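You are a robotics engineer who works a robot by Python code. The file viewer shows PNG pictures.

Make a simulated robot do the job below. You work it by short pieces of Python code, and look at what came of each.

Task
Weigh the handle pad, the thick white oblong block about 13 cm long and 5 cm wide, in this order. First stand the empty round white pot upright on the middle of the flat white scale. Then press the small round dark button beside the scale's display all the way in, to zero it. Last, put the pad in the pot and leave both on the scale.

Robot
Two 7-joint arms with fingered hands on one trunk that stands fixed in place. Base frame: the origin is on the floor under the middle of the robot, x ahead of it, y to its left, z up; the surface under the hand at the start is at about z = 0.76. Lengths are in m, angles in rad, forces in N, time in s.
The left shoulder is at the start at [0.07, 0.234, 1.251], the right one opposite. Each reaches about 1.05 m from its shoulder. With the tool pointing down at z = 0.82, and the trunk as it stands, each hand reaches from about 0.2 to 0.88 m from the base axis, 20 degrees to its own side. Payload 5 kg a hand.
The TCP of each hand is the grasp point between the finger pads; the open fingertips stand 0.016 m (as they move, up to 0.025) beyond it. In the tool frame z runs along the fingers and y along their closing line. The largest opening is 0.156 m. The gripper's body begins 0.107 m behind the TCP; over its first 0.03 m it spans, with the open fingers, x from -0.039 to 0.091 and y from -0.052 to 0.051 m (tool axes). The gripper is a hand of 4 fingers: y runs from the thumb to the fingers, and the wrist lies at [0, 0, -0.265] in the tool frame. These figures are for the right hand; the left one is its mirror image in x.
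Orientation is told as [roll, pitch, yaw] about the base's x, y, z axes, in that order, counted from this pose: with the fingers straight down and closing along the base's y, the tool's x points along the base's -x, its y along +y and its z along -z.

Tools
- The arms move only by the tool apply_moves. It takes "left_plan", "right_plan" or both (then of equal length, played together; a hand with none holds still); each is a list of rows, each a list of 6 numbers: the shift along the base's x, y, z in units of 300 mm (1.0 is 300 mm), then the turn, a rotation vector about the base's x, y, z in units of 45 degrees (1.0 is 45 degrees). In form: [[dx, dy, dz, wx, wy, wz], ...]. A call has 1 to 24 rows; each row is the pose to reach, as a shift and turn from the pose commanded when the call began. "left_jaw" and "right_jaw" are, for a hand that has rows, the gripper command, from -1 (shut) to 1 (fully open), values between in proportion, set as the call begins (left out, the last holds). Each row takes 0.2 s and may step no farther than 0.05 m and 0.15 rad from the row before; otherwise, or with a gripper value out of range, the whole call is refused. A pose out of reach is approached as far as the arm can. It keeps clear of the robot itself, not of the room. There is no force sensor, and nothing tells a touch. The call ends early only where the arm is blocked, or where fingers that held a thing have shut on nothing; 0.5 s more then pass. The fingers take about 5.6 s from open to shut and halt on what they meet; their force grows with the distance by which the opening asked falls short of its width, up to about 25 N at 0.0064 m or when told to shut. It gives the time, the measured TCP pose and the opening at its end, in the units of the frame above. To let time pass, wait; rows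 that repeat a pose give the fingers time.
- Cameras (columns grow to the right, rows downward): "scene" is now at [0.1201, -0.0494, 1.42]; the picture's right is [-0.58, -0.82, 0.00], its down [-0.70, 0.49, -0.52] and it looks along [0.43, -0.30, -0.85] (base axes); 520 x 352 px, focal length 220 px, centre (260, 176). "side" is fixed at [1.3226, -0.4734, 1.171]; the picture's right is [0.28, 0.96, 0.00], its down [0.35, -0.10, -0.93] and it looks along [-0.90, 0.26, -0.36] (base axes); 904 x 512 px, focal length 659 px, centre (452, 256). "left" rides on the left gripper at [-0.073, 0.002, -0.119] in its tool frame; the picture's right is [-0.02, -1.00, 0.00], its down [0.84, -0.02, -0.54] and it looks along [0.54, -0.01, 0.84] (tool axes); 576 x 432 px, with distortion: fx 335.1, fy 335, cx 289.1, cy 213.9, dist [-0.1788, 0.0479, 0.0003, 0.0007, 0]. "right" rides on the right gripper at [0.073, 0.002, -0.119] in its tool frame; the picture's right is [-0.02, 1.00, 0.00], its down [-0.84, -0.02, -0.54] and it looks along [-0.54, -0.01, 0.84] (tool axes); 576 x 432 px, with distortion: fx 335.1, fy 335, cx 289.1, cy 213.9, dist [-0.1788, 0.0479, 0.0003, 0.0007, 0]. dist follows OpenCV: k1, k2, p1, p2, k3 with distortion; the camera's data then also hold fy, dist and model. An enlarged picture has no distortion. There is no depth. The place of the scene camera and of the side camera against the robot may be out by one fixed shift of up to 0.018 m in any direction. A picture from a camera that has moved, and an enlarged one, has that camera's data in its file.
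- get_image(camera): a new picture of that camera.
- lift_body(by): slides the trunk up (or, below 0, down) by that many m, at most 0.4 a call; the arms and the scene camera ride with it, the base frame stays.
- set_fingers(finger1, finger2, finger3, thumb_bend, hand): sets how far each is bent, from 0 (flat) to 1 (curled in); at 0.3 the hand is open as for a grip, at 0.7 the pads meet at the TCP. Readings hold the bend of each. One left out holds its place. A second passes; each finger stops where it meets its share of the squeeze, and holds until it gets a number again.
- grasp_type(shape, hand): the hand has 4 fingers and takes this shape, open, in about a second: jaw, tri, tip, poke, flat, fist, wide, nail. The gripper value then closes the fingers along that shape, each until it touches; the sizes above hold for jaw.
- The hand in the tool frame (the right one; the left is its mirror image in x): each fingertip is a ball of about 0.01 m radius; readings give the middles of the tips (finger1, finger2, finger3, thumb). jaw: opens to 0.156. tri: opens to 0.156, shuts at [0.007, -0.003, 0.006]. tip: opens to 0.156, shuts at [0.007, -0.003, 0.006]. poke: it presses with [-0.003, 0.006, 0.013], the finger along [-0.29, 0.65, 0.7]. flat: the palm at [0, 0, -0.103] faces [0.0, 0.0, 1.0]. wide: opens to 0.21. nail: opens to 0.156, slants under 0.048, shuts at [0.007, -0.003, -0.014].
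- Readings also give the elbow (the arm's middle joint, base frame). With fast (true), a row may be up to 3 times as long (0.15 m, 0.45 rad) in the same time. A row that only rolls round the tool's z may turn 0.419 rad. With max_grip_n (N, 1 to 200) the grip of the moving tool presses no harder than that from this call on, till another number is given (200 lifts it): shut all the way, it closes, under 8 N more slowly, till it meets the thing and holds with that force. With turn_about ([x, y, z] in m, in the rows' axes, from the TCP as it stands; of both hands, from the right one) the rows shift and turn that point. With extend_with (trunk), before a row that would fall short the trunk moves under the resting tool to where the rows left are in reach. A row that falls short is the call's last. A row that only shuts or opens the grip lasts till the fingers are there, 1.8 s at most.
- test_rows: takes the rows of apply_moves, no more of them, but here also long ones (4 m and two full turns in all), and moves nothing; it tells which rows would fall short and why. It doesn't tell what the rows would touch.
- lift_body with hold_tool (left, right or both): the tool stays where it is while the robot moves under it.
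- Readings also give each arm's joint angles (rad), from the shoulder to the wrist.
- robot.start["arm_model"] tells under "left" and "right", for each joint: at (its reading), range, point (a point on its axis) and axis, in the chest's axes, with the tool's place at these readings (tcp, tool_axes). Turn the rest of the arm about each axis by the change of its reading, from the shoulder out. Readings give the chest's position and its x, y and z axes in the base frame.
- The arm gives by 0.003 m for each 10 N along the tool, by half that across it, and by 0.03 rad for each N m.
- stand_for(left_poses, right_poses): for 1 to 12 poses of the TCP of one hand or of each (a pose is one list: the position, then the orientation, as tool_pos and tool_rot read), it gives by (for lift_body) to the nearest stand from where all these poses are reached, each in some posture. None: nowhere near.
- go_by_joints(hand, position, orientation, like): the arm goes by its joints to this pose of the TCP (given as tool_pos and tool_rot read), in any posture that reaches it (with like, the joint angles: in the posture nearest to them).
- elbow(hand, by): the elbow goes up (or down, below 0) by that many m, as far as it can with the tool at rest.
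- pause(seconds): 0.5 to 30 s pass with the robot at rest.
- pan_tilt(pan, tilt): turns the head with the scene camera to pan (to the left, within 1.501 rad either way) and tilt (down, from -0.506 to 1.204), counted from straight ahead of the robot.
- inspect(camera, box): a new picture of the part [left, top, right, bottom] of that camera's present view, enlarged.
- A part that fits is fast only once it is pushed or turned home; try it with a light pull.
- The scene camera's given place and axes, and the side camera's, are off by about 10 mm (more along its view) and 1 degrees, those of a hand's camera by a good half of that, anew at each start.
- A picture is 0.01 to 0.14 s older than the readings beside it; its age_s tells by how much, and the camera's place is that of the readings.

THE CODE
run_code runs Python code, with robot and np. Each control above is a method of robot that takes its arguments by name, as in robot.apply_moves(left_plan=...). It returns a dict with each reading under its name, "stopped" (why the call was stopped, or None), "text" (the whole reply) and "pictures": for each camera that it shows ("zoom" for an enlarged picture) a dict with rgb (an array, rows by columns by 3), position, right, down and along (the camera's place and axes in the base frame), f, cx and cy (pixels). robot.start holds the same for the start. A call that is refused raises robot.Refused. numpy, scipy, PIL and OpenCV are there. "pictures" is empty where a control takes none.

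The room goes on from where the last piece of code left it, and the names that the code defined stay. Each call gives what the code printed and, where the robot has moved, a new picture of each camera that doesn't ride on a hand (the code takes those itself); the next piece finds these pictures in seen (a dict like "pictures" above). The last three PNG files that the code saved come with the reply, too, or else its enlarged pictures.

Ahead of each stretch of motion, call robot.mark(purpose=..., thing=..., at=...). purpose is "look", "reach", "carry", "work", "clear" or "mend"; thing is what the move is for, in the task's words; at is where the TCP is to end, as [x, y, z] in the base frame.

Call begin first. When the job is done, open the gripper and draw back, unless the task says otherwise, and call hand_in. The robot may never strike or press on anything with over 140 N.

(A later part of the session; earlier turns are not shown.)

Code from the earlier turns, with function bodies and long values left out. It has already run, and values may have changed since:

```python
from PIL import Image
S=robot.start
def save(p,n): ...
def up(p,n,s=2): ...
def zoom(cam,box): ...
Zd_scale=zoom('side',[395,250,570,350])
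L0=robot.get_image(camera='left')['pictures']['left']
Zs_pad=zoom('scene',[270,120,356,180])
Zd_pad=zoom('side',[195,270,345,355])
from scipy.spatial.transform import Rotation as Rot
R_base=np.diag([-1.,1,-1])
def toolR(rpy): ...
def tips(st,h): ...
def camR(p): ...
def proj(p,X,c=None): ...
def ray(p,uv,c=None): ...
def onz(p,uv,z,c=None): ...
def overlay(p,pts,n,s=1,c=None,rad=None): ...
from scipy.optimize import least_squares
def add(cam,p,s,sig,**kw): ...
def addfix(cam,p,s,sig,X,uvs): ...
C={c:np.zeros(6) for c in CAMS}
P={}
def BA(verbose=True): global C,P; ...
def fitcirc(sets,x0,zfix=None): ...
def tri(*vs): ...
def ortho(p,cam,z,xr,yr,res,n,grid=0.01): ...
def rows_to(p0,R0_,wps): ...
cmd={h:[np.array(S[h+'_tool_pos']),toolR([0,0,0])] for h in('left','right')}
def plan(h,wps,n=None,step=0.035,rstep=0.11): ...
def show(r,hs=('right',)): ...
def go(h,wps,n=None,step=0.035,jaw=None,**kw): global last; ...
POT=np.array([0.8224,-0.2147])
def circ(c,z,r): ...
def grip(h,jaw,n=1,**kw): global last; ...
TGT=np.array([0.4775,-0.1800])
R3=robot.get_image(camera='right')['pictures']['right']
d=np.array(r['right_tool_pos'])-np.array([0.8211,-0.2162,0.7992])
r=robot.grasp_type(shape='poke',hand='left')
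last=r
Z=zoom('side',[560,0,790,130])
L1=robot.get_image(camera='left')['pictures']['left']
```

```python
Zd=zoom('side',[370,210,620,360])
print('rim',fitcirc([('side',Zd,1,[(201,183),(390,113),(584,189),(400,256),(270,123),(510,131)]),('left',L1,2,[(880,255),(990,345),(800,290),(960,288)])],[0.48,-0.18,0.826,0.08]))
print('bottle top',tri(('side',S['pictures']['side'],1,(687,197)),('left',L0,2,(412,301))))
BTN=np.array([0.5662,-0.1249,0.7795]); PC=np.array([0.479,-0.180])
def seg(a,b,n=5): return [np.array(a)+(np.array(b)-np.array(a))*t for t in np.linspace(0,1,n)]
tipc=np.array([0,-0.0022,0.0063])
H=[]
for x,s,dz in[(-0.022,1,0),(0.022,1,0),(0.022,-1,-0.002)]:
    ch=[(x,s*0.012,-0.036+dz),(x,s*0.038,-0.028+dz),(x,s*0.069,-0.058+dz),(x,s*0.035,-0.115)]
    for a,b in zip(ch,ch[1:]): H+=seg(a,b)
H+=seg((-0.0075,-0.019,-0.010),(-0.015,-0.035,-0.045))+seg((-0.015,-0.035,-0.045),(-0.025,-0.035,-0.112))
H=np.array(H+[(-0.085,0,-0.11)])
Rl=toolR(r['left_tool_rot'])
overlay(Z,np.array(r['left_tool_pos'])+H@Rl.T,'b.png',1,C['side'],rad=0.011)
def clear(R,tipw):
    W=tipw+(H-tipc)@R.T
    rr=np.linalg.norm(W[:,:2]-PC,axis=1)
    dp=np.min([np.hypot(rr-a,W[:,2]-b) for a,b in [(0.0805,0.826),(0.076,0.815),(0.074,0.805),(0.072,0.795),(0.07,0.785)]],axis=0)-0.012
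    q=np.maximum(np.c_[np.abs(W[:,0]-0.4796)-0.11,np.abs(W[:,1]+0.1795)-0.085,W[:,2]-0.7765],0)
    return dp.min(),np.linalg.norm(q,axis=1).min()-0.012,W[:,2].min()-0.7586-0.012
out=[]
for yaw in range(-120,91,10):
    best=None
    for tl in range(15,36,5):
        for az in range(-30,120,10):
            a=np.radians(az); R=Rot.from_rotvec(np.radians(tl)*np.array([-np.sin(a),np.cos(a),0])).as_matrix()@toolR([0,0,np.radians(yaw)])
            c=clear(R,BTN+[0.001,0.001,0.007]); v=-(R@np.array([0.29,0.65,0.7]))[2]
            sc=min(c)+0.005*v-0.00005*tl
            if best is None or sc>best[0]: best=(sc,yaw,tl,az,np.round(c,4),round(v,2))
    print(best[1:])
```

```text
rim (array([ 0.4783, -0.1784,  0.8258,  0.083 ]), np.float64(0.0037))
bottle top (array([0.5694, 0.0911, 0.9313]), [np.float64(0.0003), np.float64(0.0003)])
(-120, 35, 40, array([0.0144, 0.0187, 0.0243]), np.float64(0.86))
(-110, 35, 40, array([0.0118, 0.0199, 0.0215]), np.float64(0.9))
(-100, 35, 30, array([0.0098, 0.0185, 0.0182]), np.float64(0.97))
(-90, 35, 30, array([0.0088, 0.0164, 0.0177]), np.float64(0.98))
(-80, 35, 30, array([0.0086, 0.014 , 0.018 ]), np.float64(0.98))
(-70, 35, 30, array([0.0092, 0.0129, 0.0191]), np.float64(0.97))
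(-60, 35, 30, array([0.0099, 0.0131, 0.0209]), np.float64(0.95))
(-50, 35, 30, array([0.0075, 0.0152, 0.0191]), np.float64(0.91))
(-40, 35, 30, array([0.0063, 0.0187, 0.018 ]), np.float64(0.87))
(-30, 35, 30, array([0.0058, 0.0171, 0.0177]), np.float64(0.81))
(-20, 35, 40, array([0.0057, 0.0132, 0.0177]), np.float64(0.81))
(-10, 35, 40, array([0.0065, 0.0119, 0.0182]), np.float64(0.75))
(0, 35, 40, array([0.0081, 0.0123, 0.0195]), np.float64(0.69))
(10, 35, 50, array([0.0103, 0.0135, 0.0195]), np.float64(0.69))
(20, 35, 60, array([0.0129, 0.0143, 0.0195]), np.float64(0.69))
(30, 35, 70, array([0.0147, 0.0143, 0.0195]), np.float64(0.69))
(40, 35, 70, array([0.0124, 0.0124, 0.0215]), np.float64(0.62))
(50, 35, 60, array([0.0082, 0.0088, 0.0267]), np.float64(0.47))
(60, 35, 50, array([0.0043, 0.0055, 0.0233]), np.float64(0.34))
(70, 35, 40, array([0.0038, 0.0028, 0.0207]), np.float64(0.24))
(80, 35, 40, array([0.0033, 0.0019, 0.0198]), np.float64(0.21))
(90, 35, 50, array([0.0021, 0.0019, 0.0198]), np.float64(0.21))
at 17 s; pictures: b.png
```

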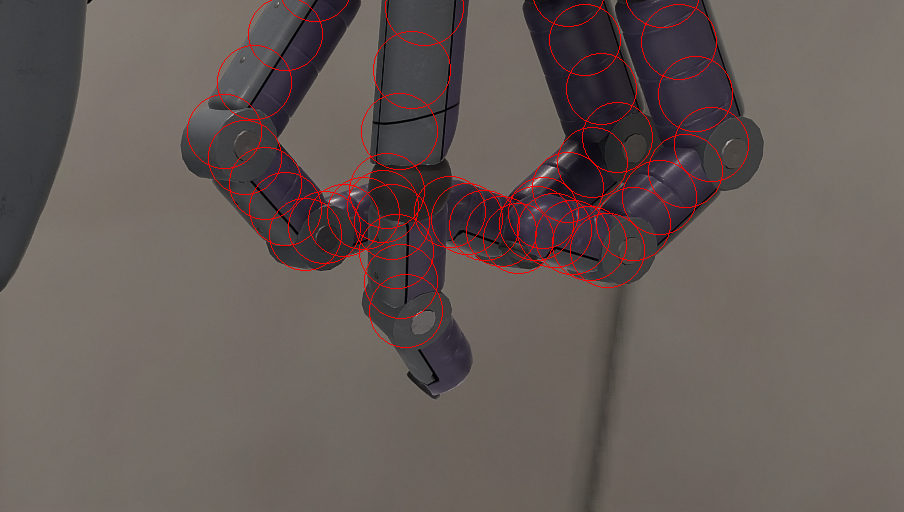

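```python
def Rlean(yaw,tl,az):
    a=np.radians(az); return Rot.from_rotvec(np.radians(tl)*np.array([-np.sin(a),np.cos(a),0])).as_matrix()@toolR([0,0,np.radians(yaw)])
def FK(h,q):
    m=S['arm_model'][h]; R=np.eye(3); t=np.zeros(3); pts=[]; axs=[]
    for i in range(7):
        p=np.array(m['point'][i]); a=np.array(m['axis'][i]); a=a/np.linalg.norm(a)
        pts.append(R@p+t+[0,0,1.252]); axs.append(R@a)
        Ri=Rot.from_rotvec(a*(q[i]-m['at'][i])).as_matrix(); t=t+R@(p-Ri@p); R=R@Ri
    return R@np.array(m['tcp'])+t+[0,0,1.252],R@np.array(m['tool_axes']).T,np.array(pts),np.array(axs)
def IK(h,p,R,q0,ez=None):
    def f(q):
        a,b,pts,_=FK(h,q); return np.r_[(a-p)*100,Rot.from_matrix(b@R.T).as_rotvec()*30,(q-q0)*0.1,0 if ez is None else (pts[3][2]-ez)*5]
    return least_squares(f,q0).x
BOT=np.array([0.5694,0.0911,0.9313])
for cfg in [(20,35,55),(25,34,62)]:
    RB=Rlean(*cfg); tw=BTN+[0.001,0.001,0.007]; pB=tw-RB@tipc
    print(cfg,np.round(clear(RB,tw),4),pB.round(4))
    for ez in(None,1.1,1.05):
        q=IK('left',pB,RB,np.array(last['left_joint angles']),ez); _,_,pts,axs=FK('left',q)
        e=pts[5]+0.068*axs[5]; fa=np.array([e+axs[4]*s for s in np.linspace(0,0.4,40)])
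        print(q.round(2),'elbow',pts[3].round(3),'forearm',np.linalg.norm(fa-BOT,axis=1).min().round(3),'hand axis',np.linalg.norm(np.array(seg(pts[5],pB,20))-BOT,axis=1).min().round(3))
RB=Rlean(22,35,57)
def tcpB(dz,out=0): return BTN+[0.0008+out*0.845,0.0005+out*0.535,0.01+dz]-RB@tipc
PAD=np.array([0.4635,-0.478]); RP=toolR([0,0,np.radians(76.6)])
wl=[(tcpB(0.12,0.02),Rot.from_rotvec(Rot.from_matrix(RB@R_base.T).as_rotvec()*0.9).as_matrix()@R_base),(tcpB(0.06,0.006),RB),(tcpB(0.018),RB)]
wr=[((0.475,-0.27,0.888),toolR([0,0,0.3])),((0.466,-0.43,0.87),toolR([0,0,1.1])),((*PAD,0.825),RP)]
rl,el=plan('left',wl,16); rr_,er=plan('right',wr,16)
print(robot.test_rows(left_plan=rl,right_plan=rr_)['text'])
```

```text
(20, 35, 55) [0.0136 0.0134 0.0204] [ 0.5684 -0.1191  0.7909]
[ 1.02  0.31 -1.37  1.06 -1.41  1.31 -0.63] elbow [0.368 0.309 1.079] forearm 0.08 hand axis 0.135
[ 1.1   0.32 -1.51  1.06 -1.28  1.24 -0.64] elbow [0.378 0.313 1.099] forearm 0.086 hand axis 0.135
[ 0.92  0.27 -1.17  1.05 -1.59  1.4  -0.62] elbow [0.353 0.299 1.051] forearm 0.071 hand axis 0.135
(25, 34, 62) [0.014  0.0138 0.021 ] [ 0.5678 -0.119   0.791 ]
[ 1.01  0.36 -1.37  1.15 -1.44  1.22 -0.52] elbow [0.362 0.327 1.078] forearm 0.078 hand axis 0.123
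[ 1.1   0.37 -1.51  1.15 -1.32  1.16 -0.53] elbow [0.373 0.331 1.099] forearm 0.083 hand axis 0.123
[ 0.91  0.33 -1.19  1.15 -1.6   1.31 -0.51] elbow [0.347 0.318 1.051] forearm 0.07 hand axis 0.123
every row is in reach
left fingertips at the last pose, as now bent (base frame): [[0.592, -0.086, 0.828], [0.555, -0.099, 0.849], [0.566, -0.117, 0.859], [0.566, -0.125, 0.809]]
right fingertips at the last pose, as now bent (base frame): [[0.354, -0.474, 0.832], [0.362, -0.431, 0.833], [0.575, -0.482, 0.833], [0.566, -0.525, 0.834]]
at 17 s; pictures: scene, side
```

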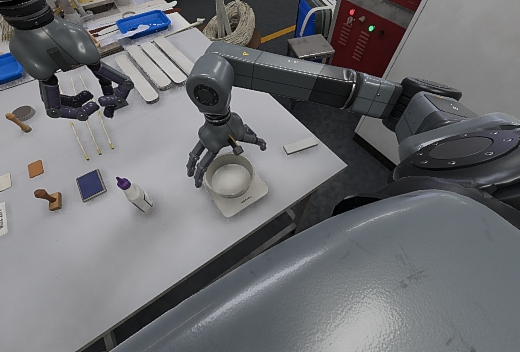

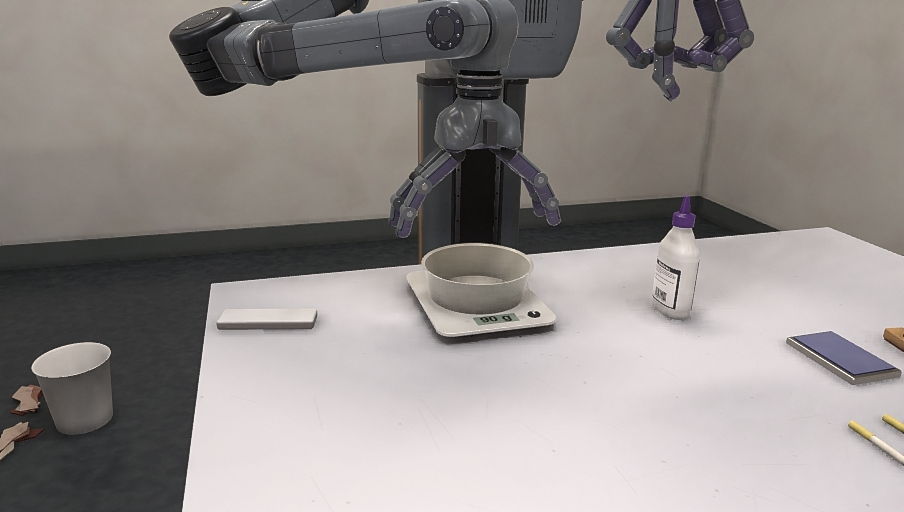

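```python
for cfg in [(20,30,50),(25,30,55),(20,32,48),(15,33,42),(10,35,40),(20,33,45),(25,28,55),(22,32,52)]:
    R_=Rlean(*cfg); tw=BTN+[0.001,0.001,0.007]; pB=tw-R_@tipc
    q=IK('left',pB,R_,np.array(last['left_joint angles'])); _,_,pts,axs=FK('left',q)
    e=pts[5]+0.068*axs[5]; fa=np.array([e+axs[4]*s for s in np.linspace(0,0.4,40)])
    print(cfg,np.round(clear(R_,tw),4),'vert',(-(R_@np.array([0.29,0.65,0.7]))[2]).round(2),'forearm',np.linalg.norm(fa-BOT,axis=1).min().round(3))
```

```text
(20, 30, 50) [0.0102 0.0131 0.026 ] vert 0.64 forearm 0.091
(25, 30, 55) [0.0121 0.0131 0.026 ] vert 0.64 forearm 0.089
(20, 32, 48) [0.0119 0.0125 0.0247] vert 0.62 forearm 0.088
(15, 33, 42) [0.0108 0.0122 0.0241] vert 0.61 forearm 0.089
(10, 35, 40) [0.0106 0.0124 0.0215] vert 0.62 forearm 0.087
(20, 33, 45) [0.0128 0.0118 0.0246] vert 0.59 forearm 0.088
(25, 28, 55) [0.0106 0.0133 0.0278] vert 0.65 forearm 0.093
(22, 32, 52) [0.0125 0.0128 0.0242] vert 0.63 forearm 0.086
at 17 s; pictures: none, as the robot has not moved
```

```python
RB=Rlean(25,30,56)
wl=[(tcpB(0.13,0.02),Rot.from_rotvec(Rot.from_matrix(RB@R_base.T).as_rotvec()*0.85).as_matrix()@R_base),(tcpB(0.065,0.006),RB),(tcpB(0.018),RB)]
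rl,el=plan('left',wl,15); rr_,er=plan('right',wr,15)
robot.mark(purpose='reach',thing="small round dark button beside the scale's display",at=tcpB(0.018).round(4).tolist())
last=r=robot.apply_moves(left_plan=rl,right_plan=rr_,right_jaw=-0.3); cmd['left']=el; cmd['right']=er; show(r,('left','right'))
print(tips(r,'left'),BTN)
def botclear(r):
    _,_,pts,axs=FK('left',np.array(r['left_joint angles'])); e=pts[5]+0.068*axs[5]
    return np.linalg.norm(np.array([e+axs[4]*s for s in np.linspace(0,0.4,40)])-BOT,axis=1).min()
print('forearm-bottle',botclear(r))
Z=zoom('side',[460,240,620,335]); overlay(Z,np.r_[tips(r,'left')[3:],[BTN]],'a.png',1,C['side'])
Z=zoom('scene',[165,135,255,200]); overlay(Z,np.r_[tips(r,'left')[3:],[BTN]],'b.png',2,C['scene'])
L2=robot.get_image(camera='left')['pictures']['left']; overlay(L2,np.r_[tips(r,'left')[3:],circ(BTN,BTN[2],0.009)[::4],[P[k] for k in('mm','mp','pp','pm')]],'c.png',2,C['left'])
```

```text
t 20.9 stopped None
left [0.5661, -0.1222, 0.814] [-0.286, 0.44, 0.372] gap 0.0003 bend [0.8, 0.8, 0.81, 0.31] 
 tips [[-0.022, 0.0141, -0.0404], [0.0216, 0.0143, -0.0401], [0.0215, -0.0133, -0.0404], [0.0006, 0.0006, 0.006]] 
 q [1.089, 0.326, -1.401, 1.155, -1.468, 1.302, -0.426] elbow [0.3772, 0.315, 1.0959]
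right [0.464, -0.4776, 0.823] [-0.001, -0.002, 1.337] gap 0.0725 bend [0.51, 0.51, 0.51, 0.51] 
 tips [[0.0218, 0.046, 0.0065], [-0.0219, 0.0468, 0.0069], [-0.0215, -0.0461, 0.0068], [0.0227, -0.0456, 0.0062]] 
 q [0.438, 1.635, -0.845, 1.796, -1.604, 1.161, 0.426] elbow [0.0882, -0.5876, 1.259]
[[ 0.58938482 -0.08636031  0.83609759]
 [ 0.55246017 -0.10065193  0.8543571 ]
 [ 0.56534214 -0.12395794  0.86161969]
 [ 0.56364902 -0.12435538  0.80889441]] [ 0.5662 -0.1249  0.7795]
forearm-bottle 0.10695590347431763
at 21 s; pictures: scene, side, a.png, b.png, c.png
```

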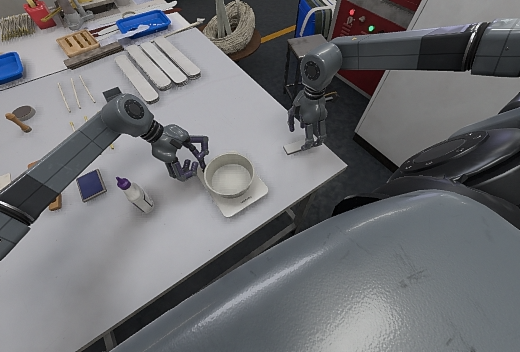

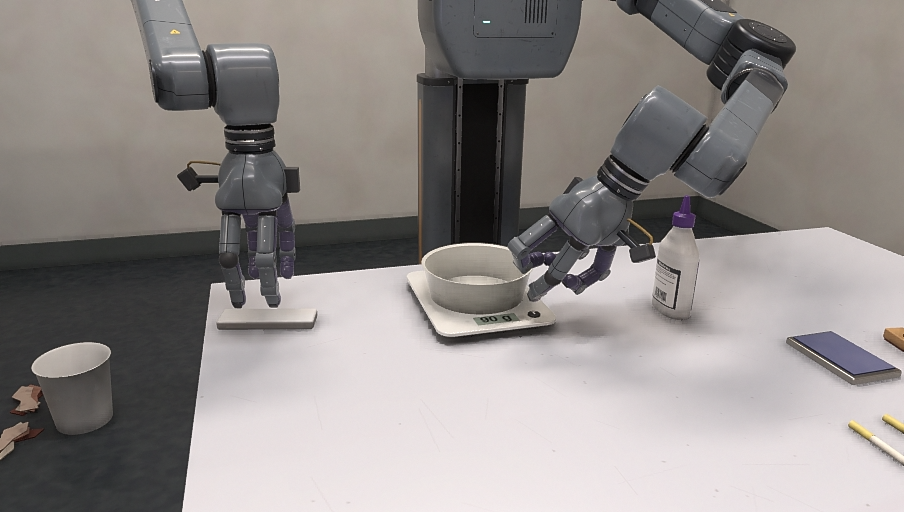

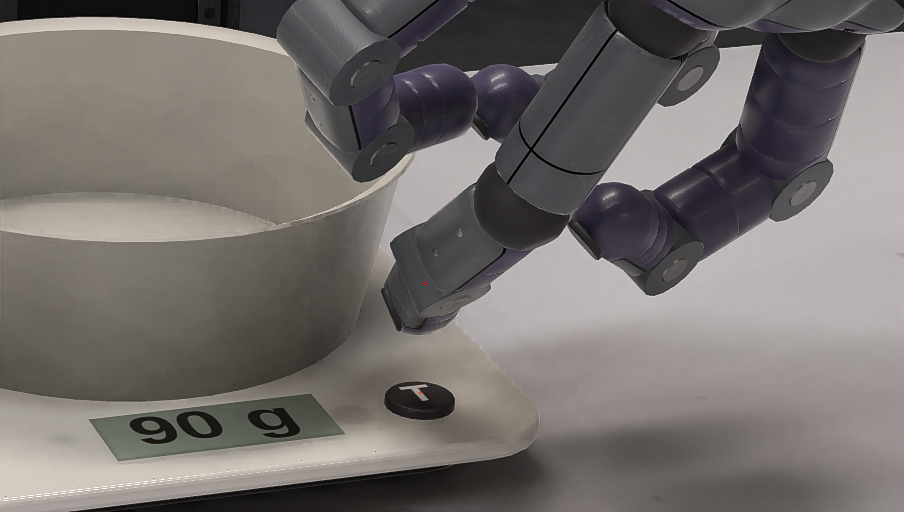

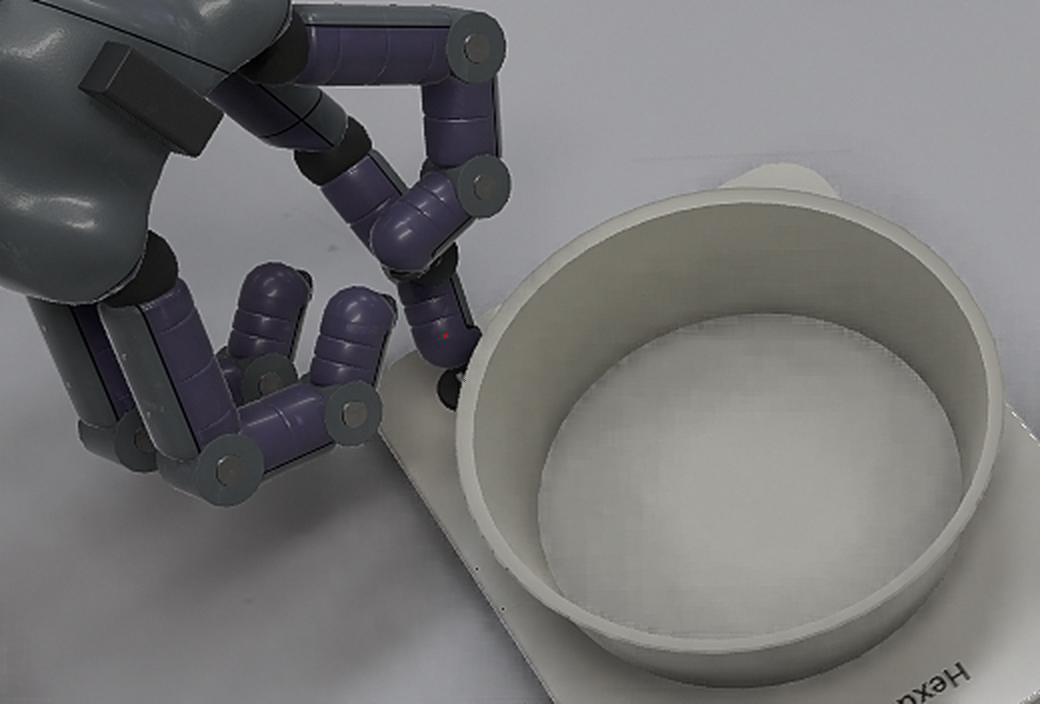

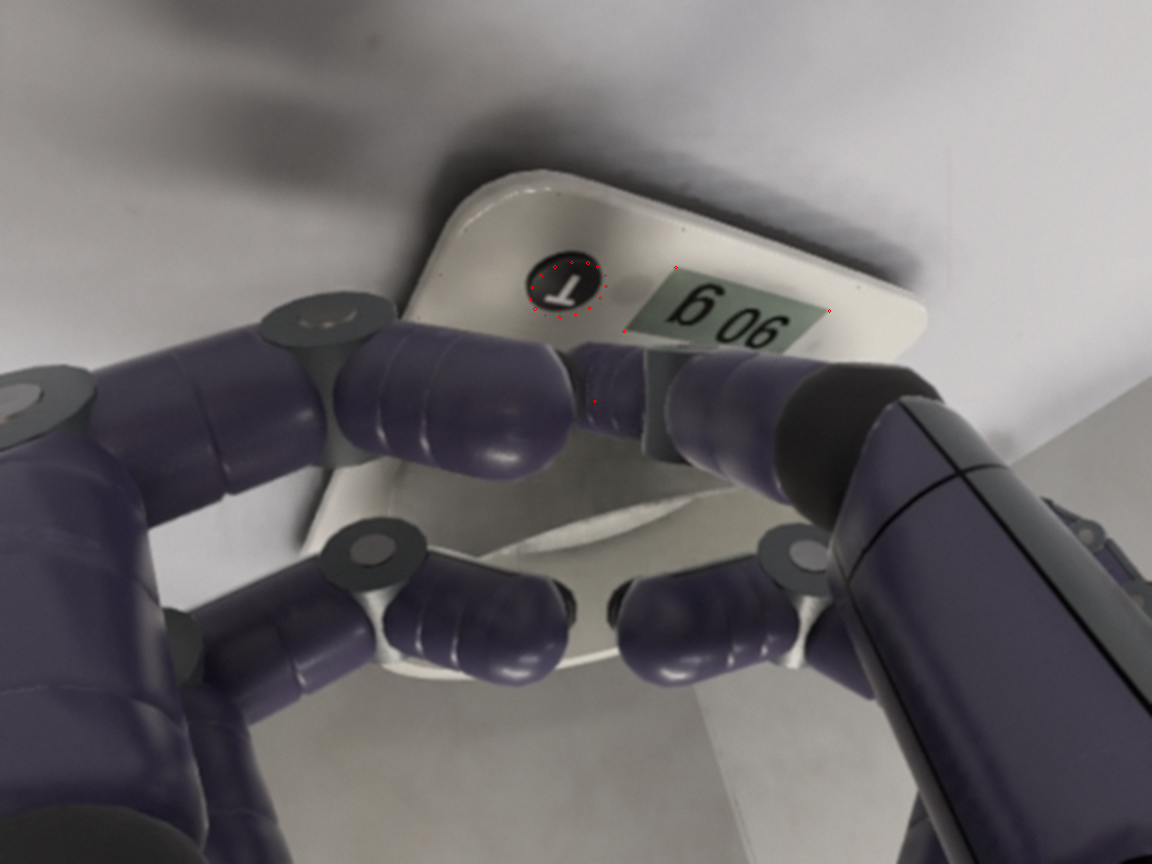

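```python
tp=tips(r,'left')[3]; goal=np.array([0.5674,-0.1243,0.7850])
pP=cmd['left'][0]+goal-tp
robot.mark(purpose='work',thing="small round dark button beside the scale's display",at=pP.round(4).tolist())
r=go('left',[(pP+[0,0,0.012],None),(pP,None)],n=5)
print(tips(r,'left')[3],botclear(r))
Z=zoom('side',[460,255,610,340]); save(Z,'a.png')
up(zoom('left',[220,130,380,250]),'c.png')
```

```text
t 22.3 stopped None
left [0.5724, -0.1221, 0.7953] [-0.292, 0.441, 0.372] gap 0.0003 bend [0.8, 0.8, 0.81, 0.3] 
 tips [[-0.022, 0.0141, -0.0404], [0.0216, 0.0143, -0.0401], [0.0215, -0.0133, -0.0404], [0.0013, 0.0012, 0.0054]] 
 q [1.072, 0.304, -1.407, 1.101, -1.468, 1.285, -0.466] elbow [0.3755, 0.3083, 1.0889]
[ 0.56925833 -0.12376081  0.79086586] 0.093337061020867
at 22 s; pictures: scene, side, a.png, c.png
```

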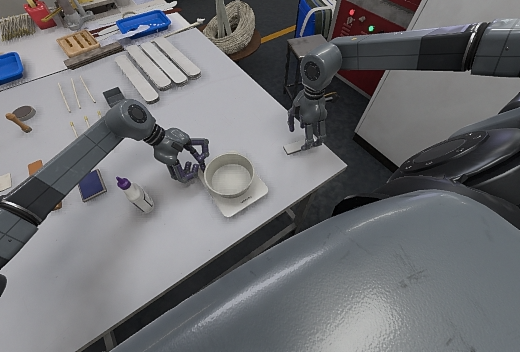

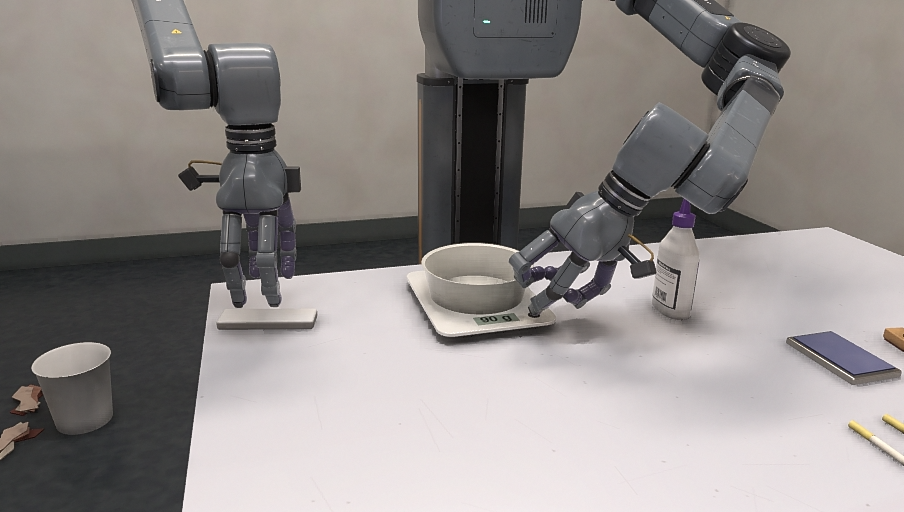

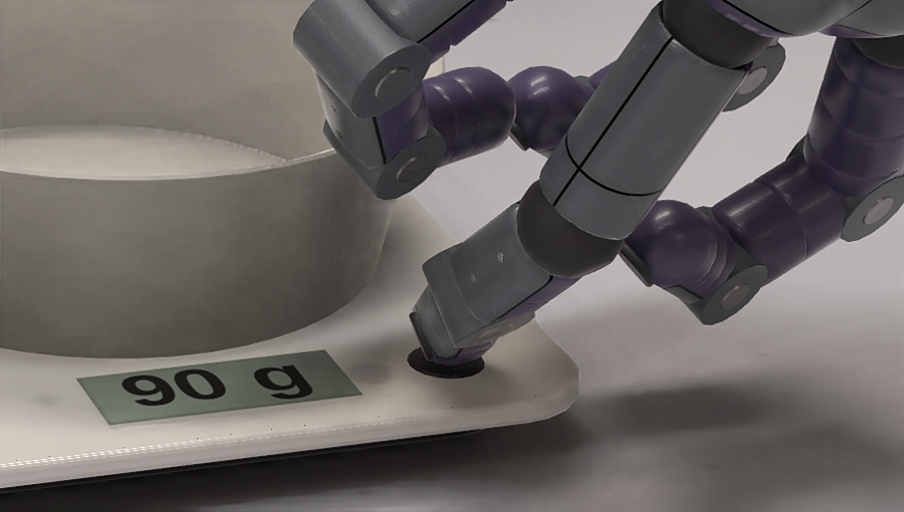

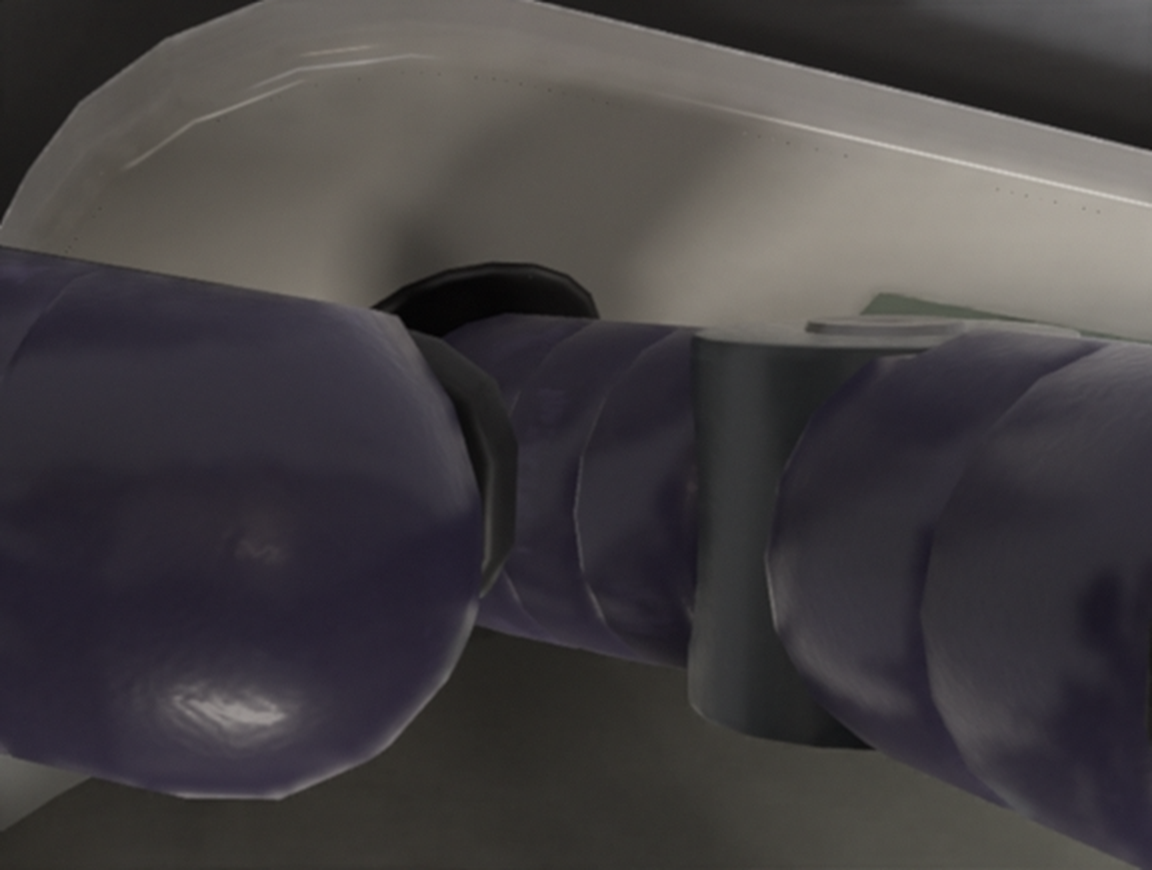

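```python
Zb=zoom('side',[460,255,610,340])
def crop(p,c,hw=0.022,n=600):
    uv=proj(p,c,C['side'])[0]; k=hw*p['f']/np.dot(c-p['position'],p['along'])
    return Image.fromarray(p['rgb']).transform((n,n),Image.EXTENT,(uv[0]-k,uv[1]-k,uv[0]+k,uv[1]+k),Image.BICUBIC)
im=Image.new('RGB',(1200,600)); im.paste(crop(Zd_scale,BTN),(0,0)); im.paste(crop(Zb,BTN),(600,0))
Image.fromarray((255*(np.array(im)/255.)**0.6).astype(np.uint8)).save('a.png'); save(Zb,'b.png')
```

```text
at 22 s; pictures: a.png, b.png
```

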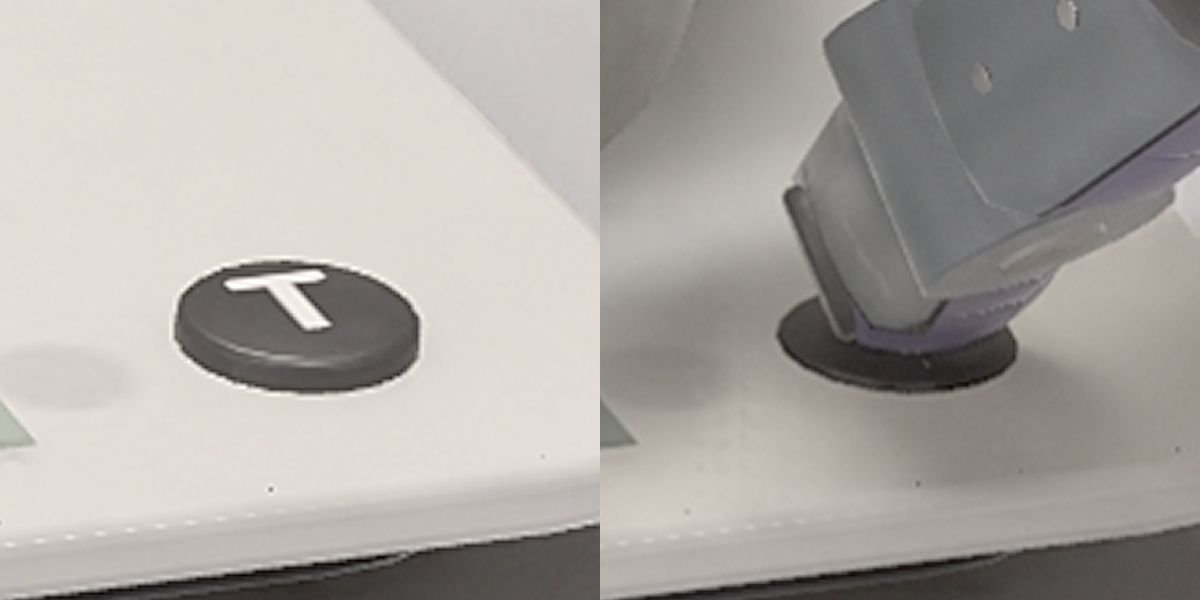

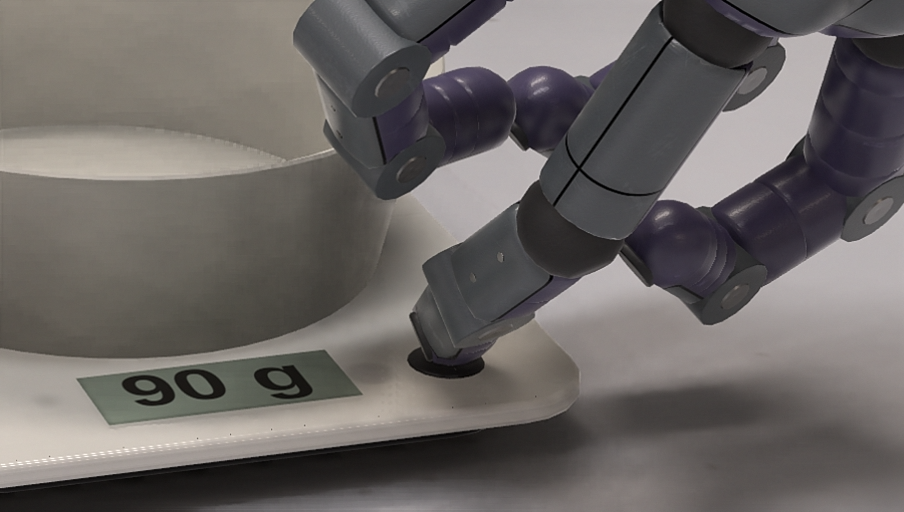

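```python
robot.mark(purpose='clear',thing="small round dark button beside the scale's display",at=(pP+[0.002,0.001,0.035]).round(4).tolist())
r=go('left',[(pP+[0.002,0.001,0.035],None)],n=3)
save(zoom('side',[400,225,620,350]),'a.png')
R4=robot.get_image(camera='right')['pictures']['right']
def padpts(c,ang,z,L=0.13,W=0.043):
    u=np.array([np.cos(ang),np.sin(ang),0]); v=np.array([-np.sin(ang),np.cos(ang),0]); c=np.array([c[0],c[1],z])
    cs=[c+u*L/2*a+v*W/2*b for a,b in[(1,1),(1,-1),(-1,-1),(-1,1),(1,1)]]
    return np.array(sum([seg(a,b,10) for a,b in zip(cs,cs[1:])],[]))
overlay(R4,padpts(PAD,np.radians(76.6),0.771),'b.png',2,C['right'])
```

```text
t 23.3 stopped None
left [0.5731, -0.1203, 0.8253] [-0.287, 0.436, 0.373] gap 0.0003 bend [0.8, 0.8, 0.81, 0.31] 
 tips [[-0.022, 0.0141, -0.0404], [0.0216, 0.0143, -0.0401], [0.0215, -0.0133, -0.0404], [-0.0008, -0.0007, 0.0066]] 
 q [1.107, 0.325, -1.393, 1.148, -1.461, 1.319, -0.426] elbow [0.3802, 0.3184, 1.1037]
at 23 s; pictures: scene, side, a.png, b.png
```

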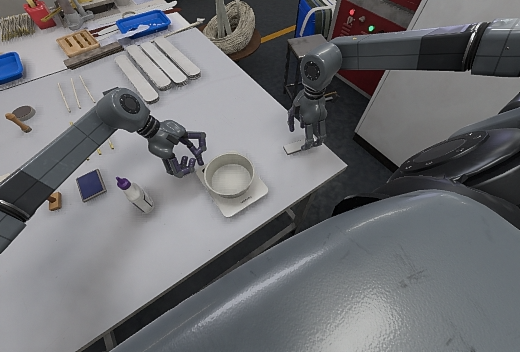

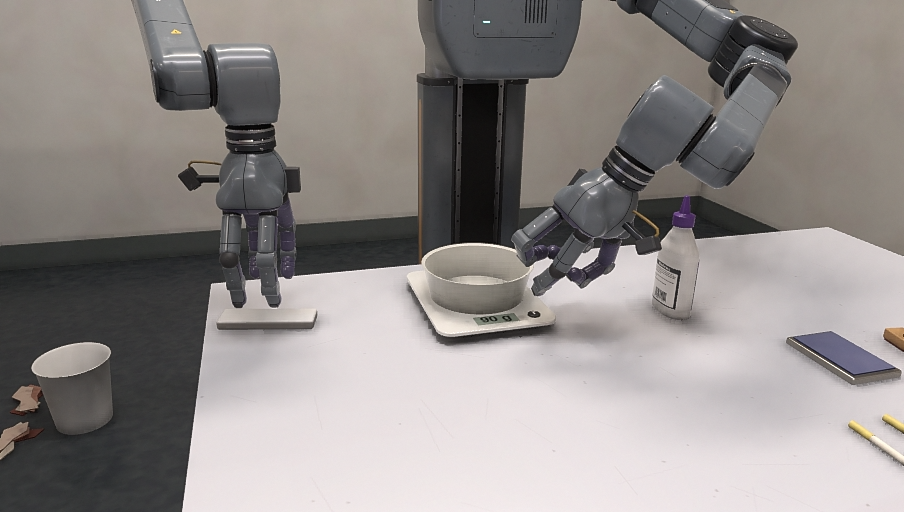

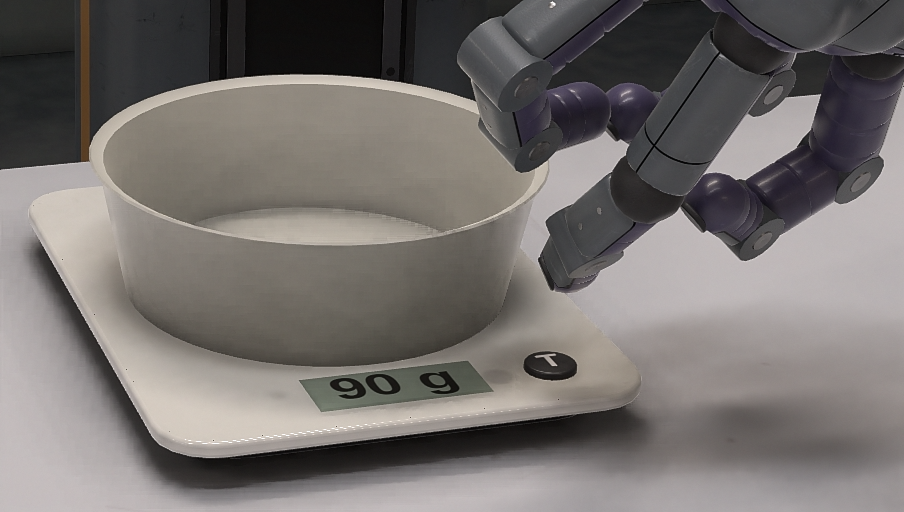

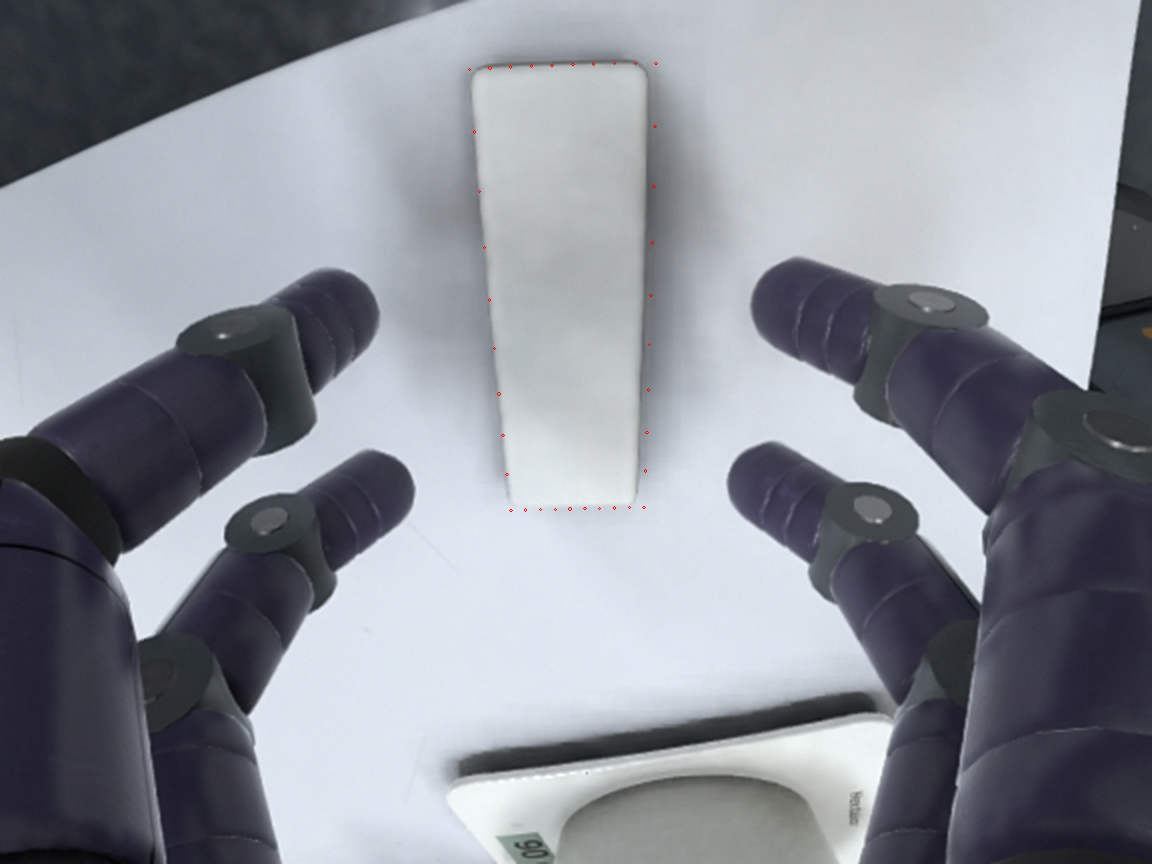

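```python
r=robot.pause(seconds=1.0); show(r,('left',))
save(zoom('side',[400,225,620,350]),'a.png')
```

```text
t 24.3 stopped None
left [0.573, -0.1199, 0.8249] [-0.285, 0.437, 0.37] gap 0.0003 bend [0.8, 0.8, 0.81, 0.31] 
 tips [[-0.022, 0.0141, -0.0404], [0.0216, 0.0143, -0.0401], [0.0215, -0.0133, -0.0404], [-0.0008, -0.0007, 0.0066]] 
 q [1.105, 0.325, -1.393, 1.147, -1.459, 1.321, -0.428] elbow [0.3798, 0.3182, 1.1019]
at 24 s; pictures: scene, side, a.png
```

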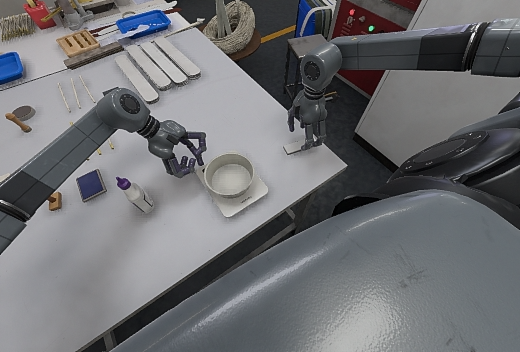

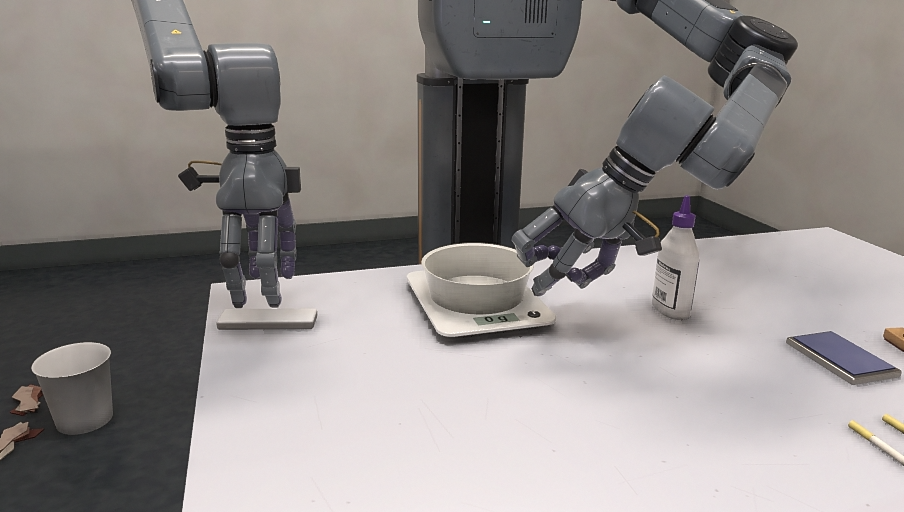

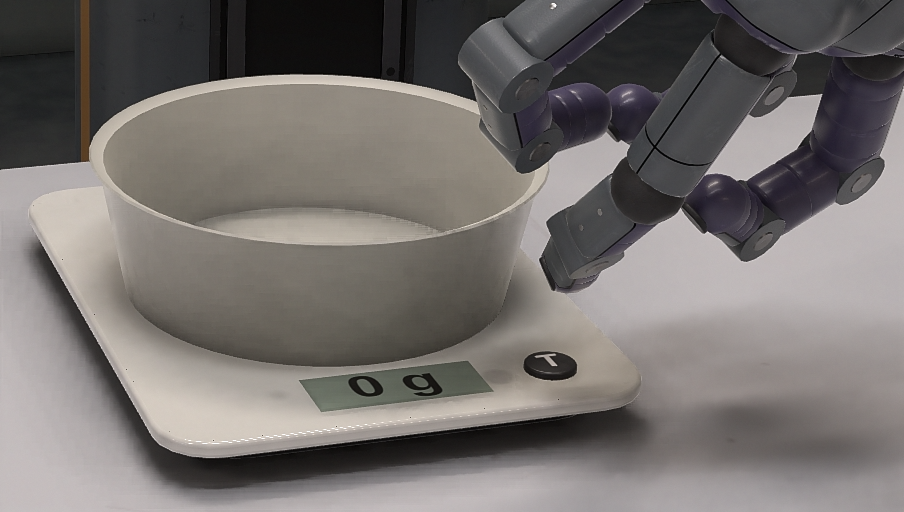

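```python
last=r
Z=zoom('side',[195,255,345,340]); overlay(Z,tips(r,'right'),'a.png',1,C['side'],rad=0.01); print(tips(r,'right'))
Z2=zoom('scene',[265,108,351,166]); overlay(Z2,tips(r,'right'),'b.png',2,C['scene'],rad=0.01)
for a,b,c in [((172,305),(714,314),(510,506)),((528,189),(129,317),(472,66)),((586,276),(177,236),(647,60)),((226,399),(735,232),(636,503))]:
    print(tri(('scene',Zs_pad,2,a),('side',Zd_pad,1,b),('right',R4,2,c)))
Zp=zoom('scene',[188,145,274,203]); overlay(Zp,np.r_[circ(PC,0.8254,0.0762),circ(PC,0.778,0.0663)],'c.png',2,C['scene'])
```

```text
[[ 0.41420967 -0.48780477  0.81666203]
 [ 0.42359937 -0.44511798  0.81625963]
 [ 0.5138566  -0.46711955  0.81663833]
 [ 0.50308567 -0.50999004  0.81723683]]
(array([ 0.4991, -0.42  ,  0.77  ]), [np.float64(0.0005), np.float64(0.001), np.float64(0.0008)])
(array([ 0.4685, -0.5461,  0.7711]), [np.float64(0.0003), np.float64(0.0009), np.float64(0.0006)])
(array([ 0.4296, -0.5367,  0.7716]), [np.float64(0.0004), np.float64(0.0005), np.float64(0.0008)])
(array([ 0.4593, -0.4109,  0.7705]), [np.float64(0.0005), np.float64(0.0008), np.float64(0.0009)])
at 24 s; pictures: a.png, b.png, c.png
```

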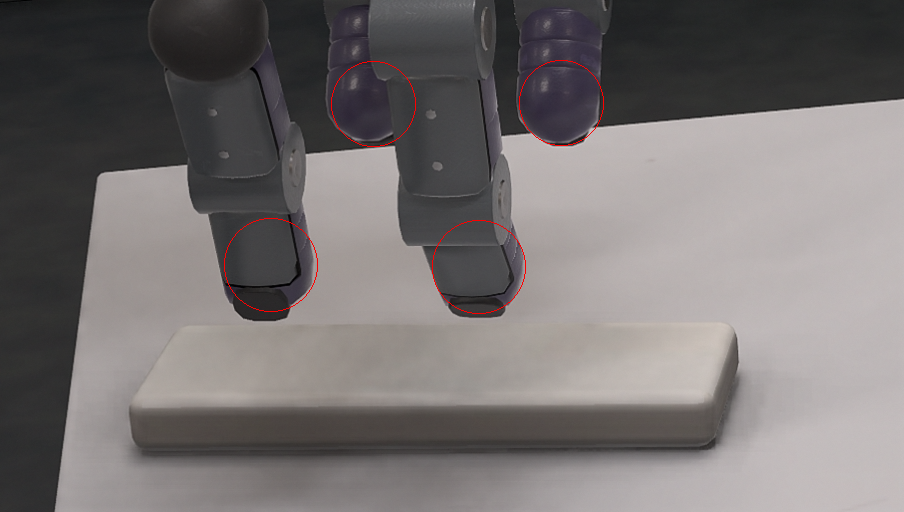

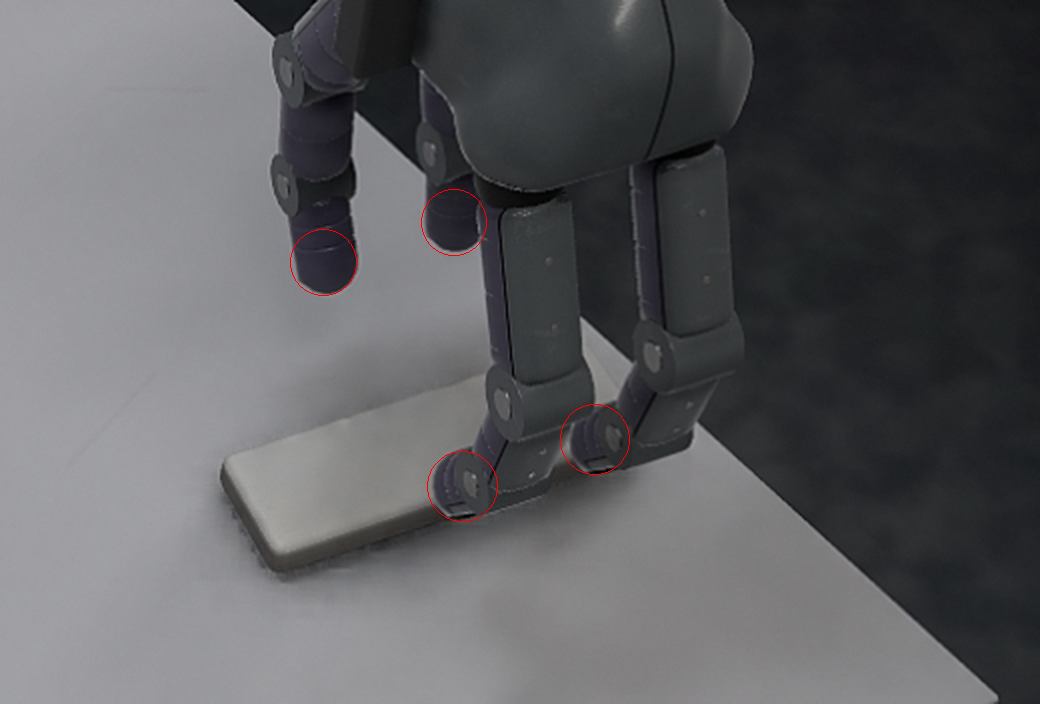

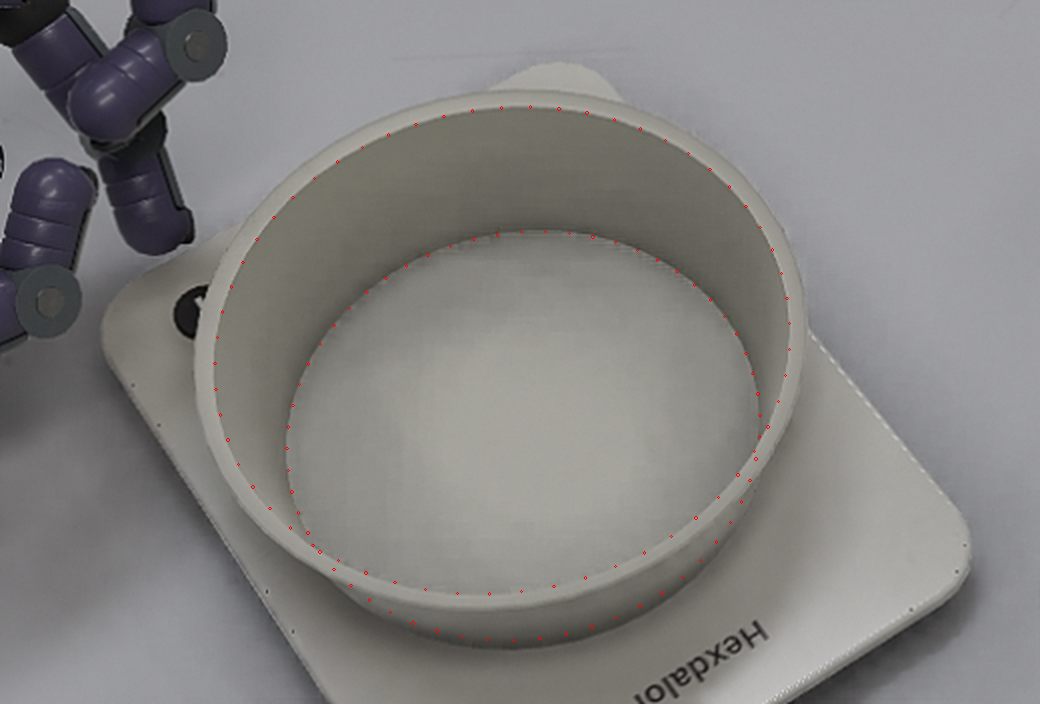

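```python
PAD=np.array([0.4641,-0.4784])
off=cmd['right'][0]-np.array(r['right_tool_pos']); print(off)
pg=np.array([*PAD,0.7762])+off
pl=cmd['left'][0]
wl=[(pl+[0.008,0.008,0.06],None),(pl+[0.025,0.06,0.16],Rot.from_rotvec(Rot.from_matrix(RB@R_base.T).as_rotvec()*0.6).as_matrix()@R_base),((0.62,0.05,1.07),toolR([0,0,0]))]
rl,el=plan('left',wl,11); rr_,er=plan('right',[(pg,None)],7); rr_+= [rr_[-1]]*4
robot.mark(purpose='reach',thing='handle pad',at=[*PAD,0.7762])
last=r=robot.apply_moves(left_plan=rl,right_plan=rr_,right_jaw=-0.4); cmd['left']=el; cmd['right']=er; show(r,('left','right'))
print(tips(r,'right'))
Z=zoom('side',[195,265,345,350]); save(Z,'a.png')
R5=robot.get_image(camera='right')['pictures']['right']; overlay(R5,padpts(PAD,np.radians(76.6),0.771,W=0.0415),'b.png',2,C['right'])
```

```text
[-0.0005 -0.0007  0.0017]
t 26.9 stopped None
left [0.6184, 0.0472, 1.0715] [-0.006, -0.002, -0.001] gap 0.0003 bend [0.8, 0.8, 0.81, 0.31] 
 tips [[-0.022, 0.0141, -0.0404], [0.0216, 0.0143, -0.0401], [0.0215, -0.0133, -0.0404], [-0.0008, -0.0007, 0.0066]] 
 q [1.564, 0.564, -1.372, 1.457, -1.597, 1.759, -0.681] elbow [0.3831, 0.3932, 1.2542]
right [0.465, -0.4798, 0.7766] [-0.003, 0.0, 1.336] gap 0.0627 bend [0.54, 0.54, 0.54, 0.54] 
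 tips [[0.0217, 0.041, 0.0055], [-0.0222, 0.0411, 0.0066], [-0.0214, -0.0411, 0.0066], [0.0224, -0.0411, 0.006]] 
 q [0.401, 1.562, -0.871, 1.735, -1.663, 1.108, 0.426] elbow [0.0985, -0.5871, 1.2327]
[[ 0.4200928  -0.49137003  0.77097702]
 [ 0.43021187 -0.44865207  0.76987673]
 [ 0.50996997 -0.46855345  0.77012333]
 [ 0.49977837 -0.51115123  0.77072333]]
at 27 s; pictures: scene, side, a.png, b.png
```

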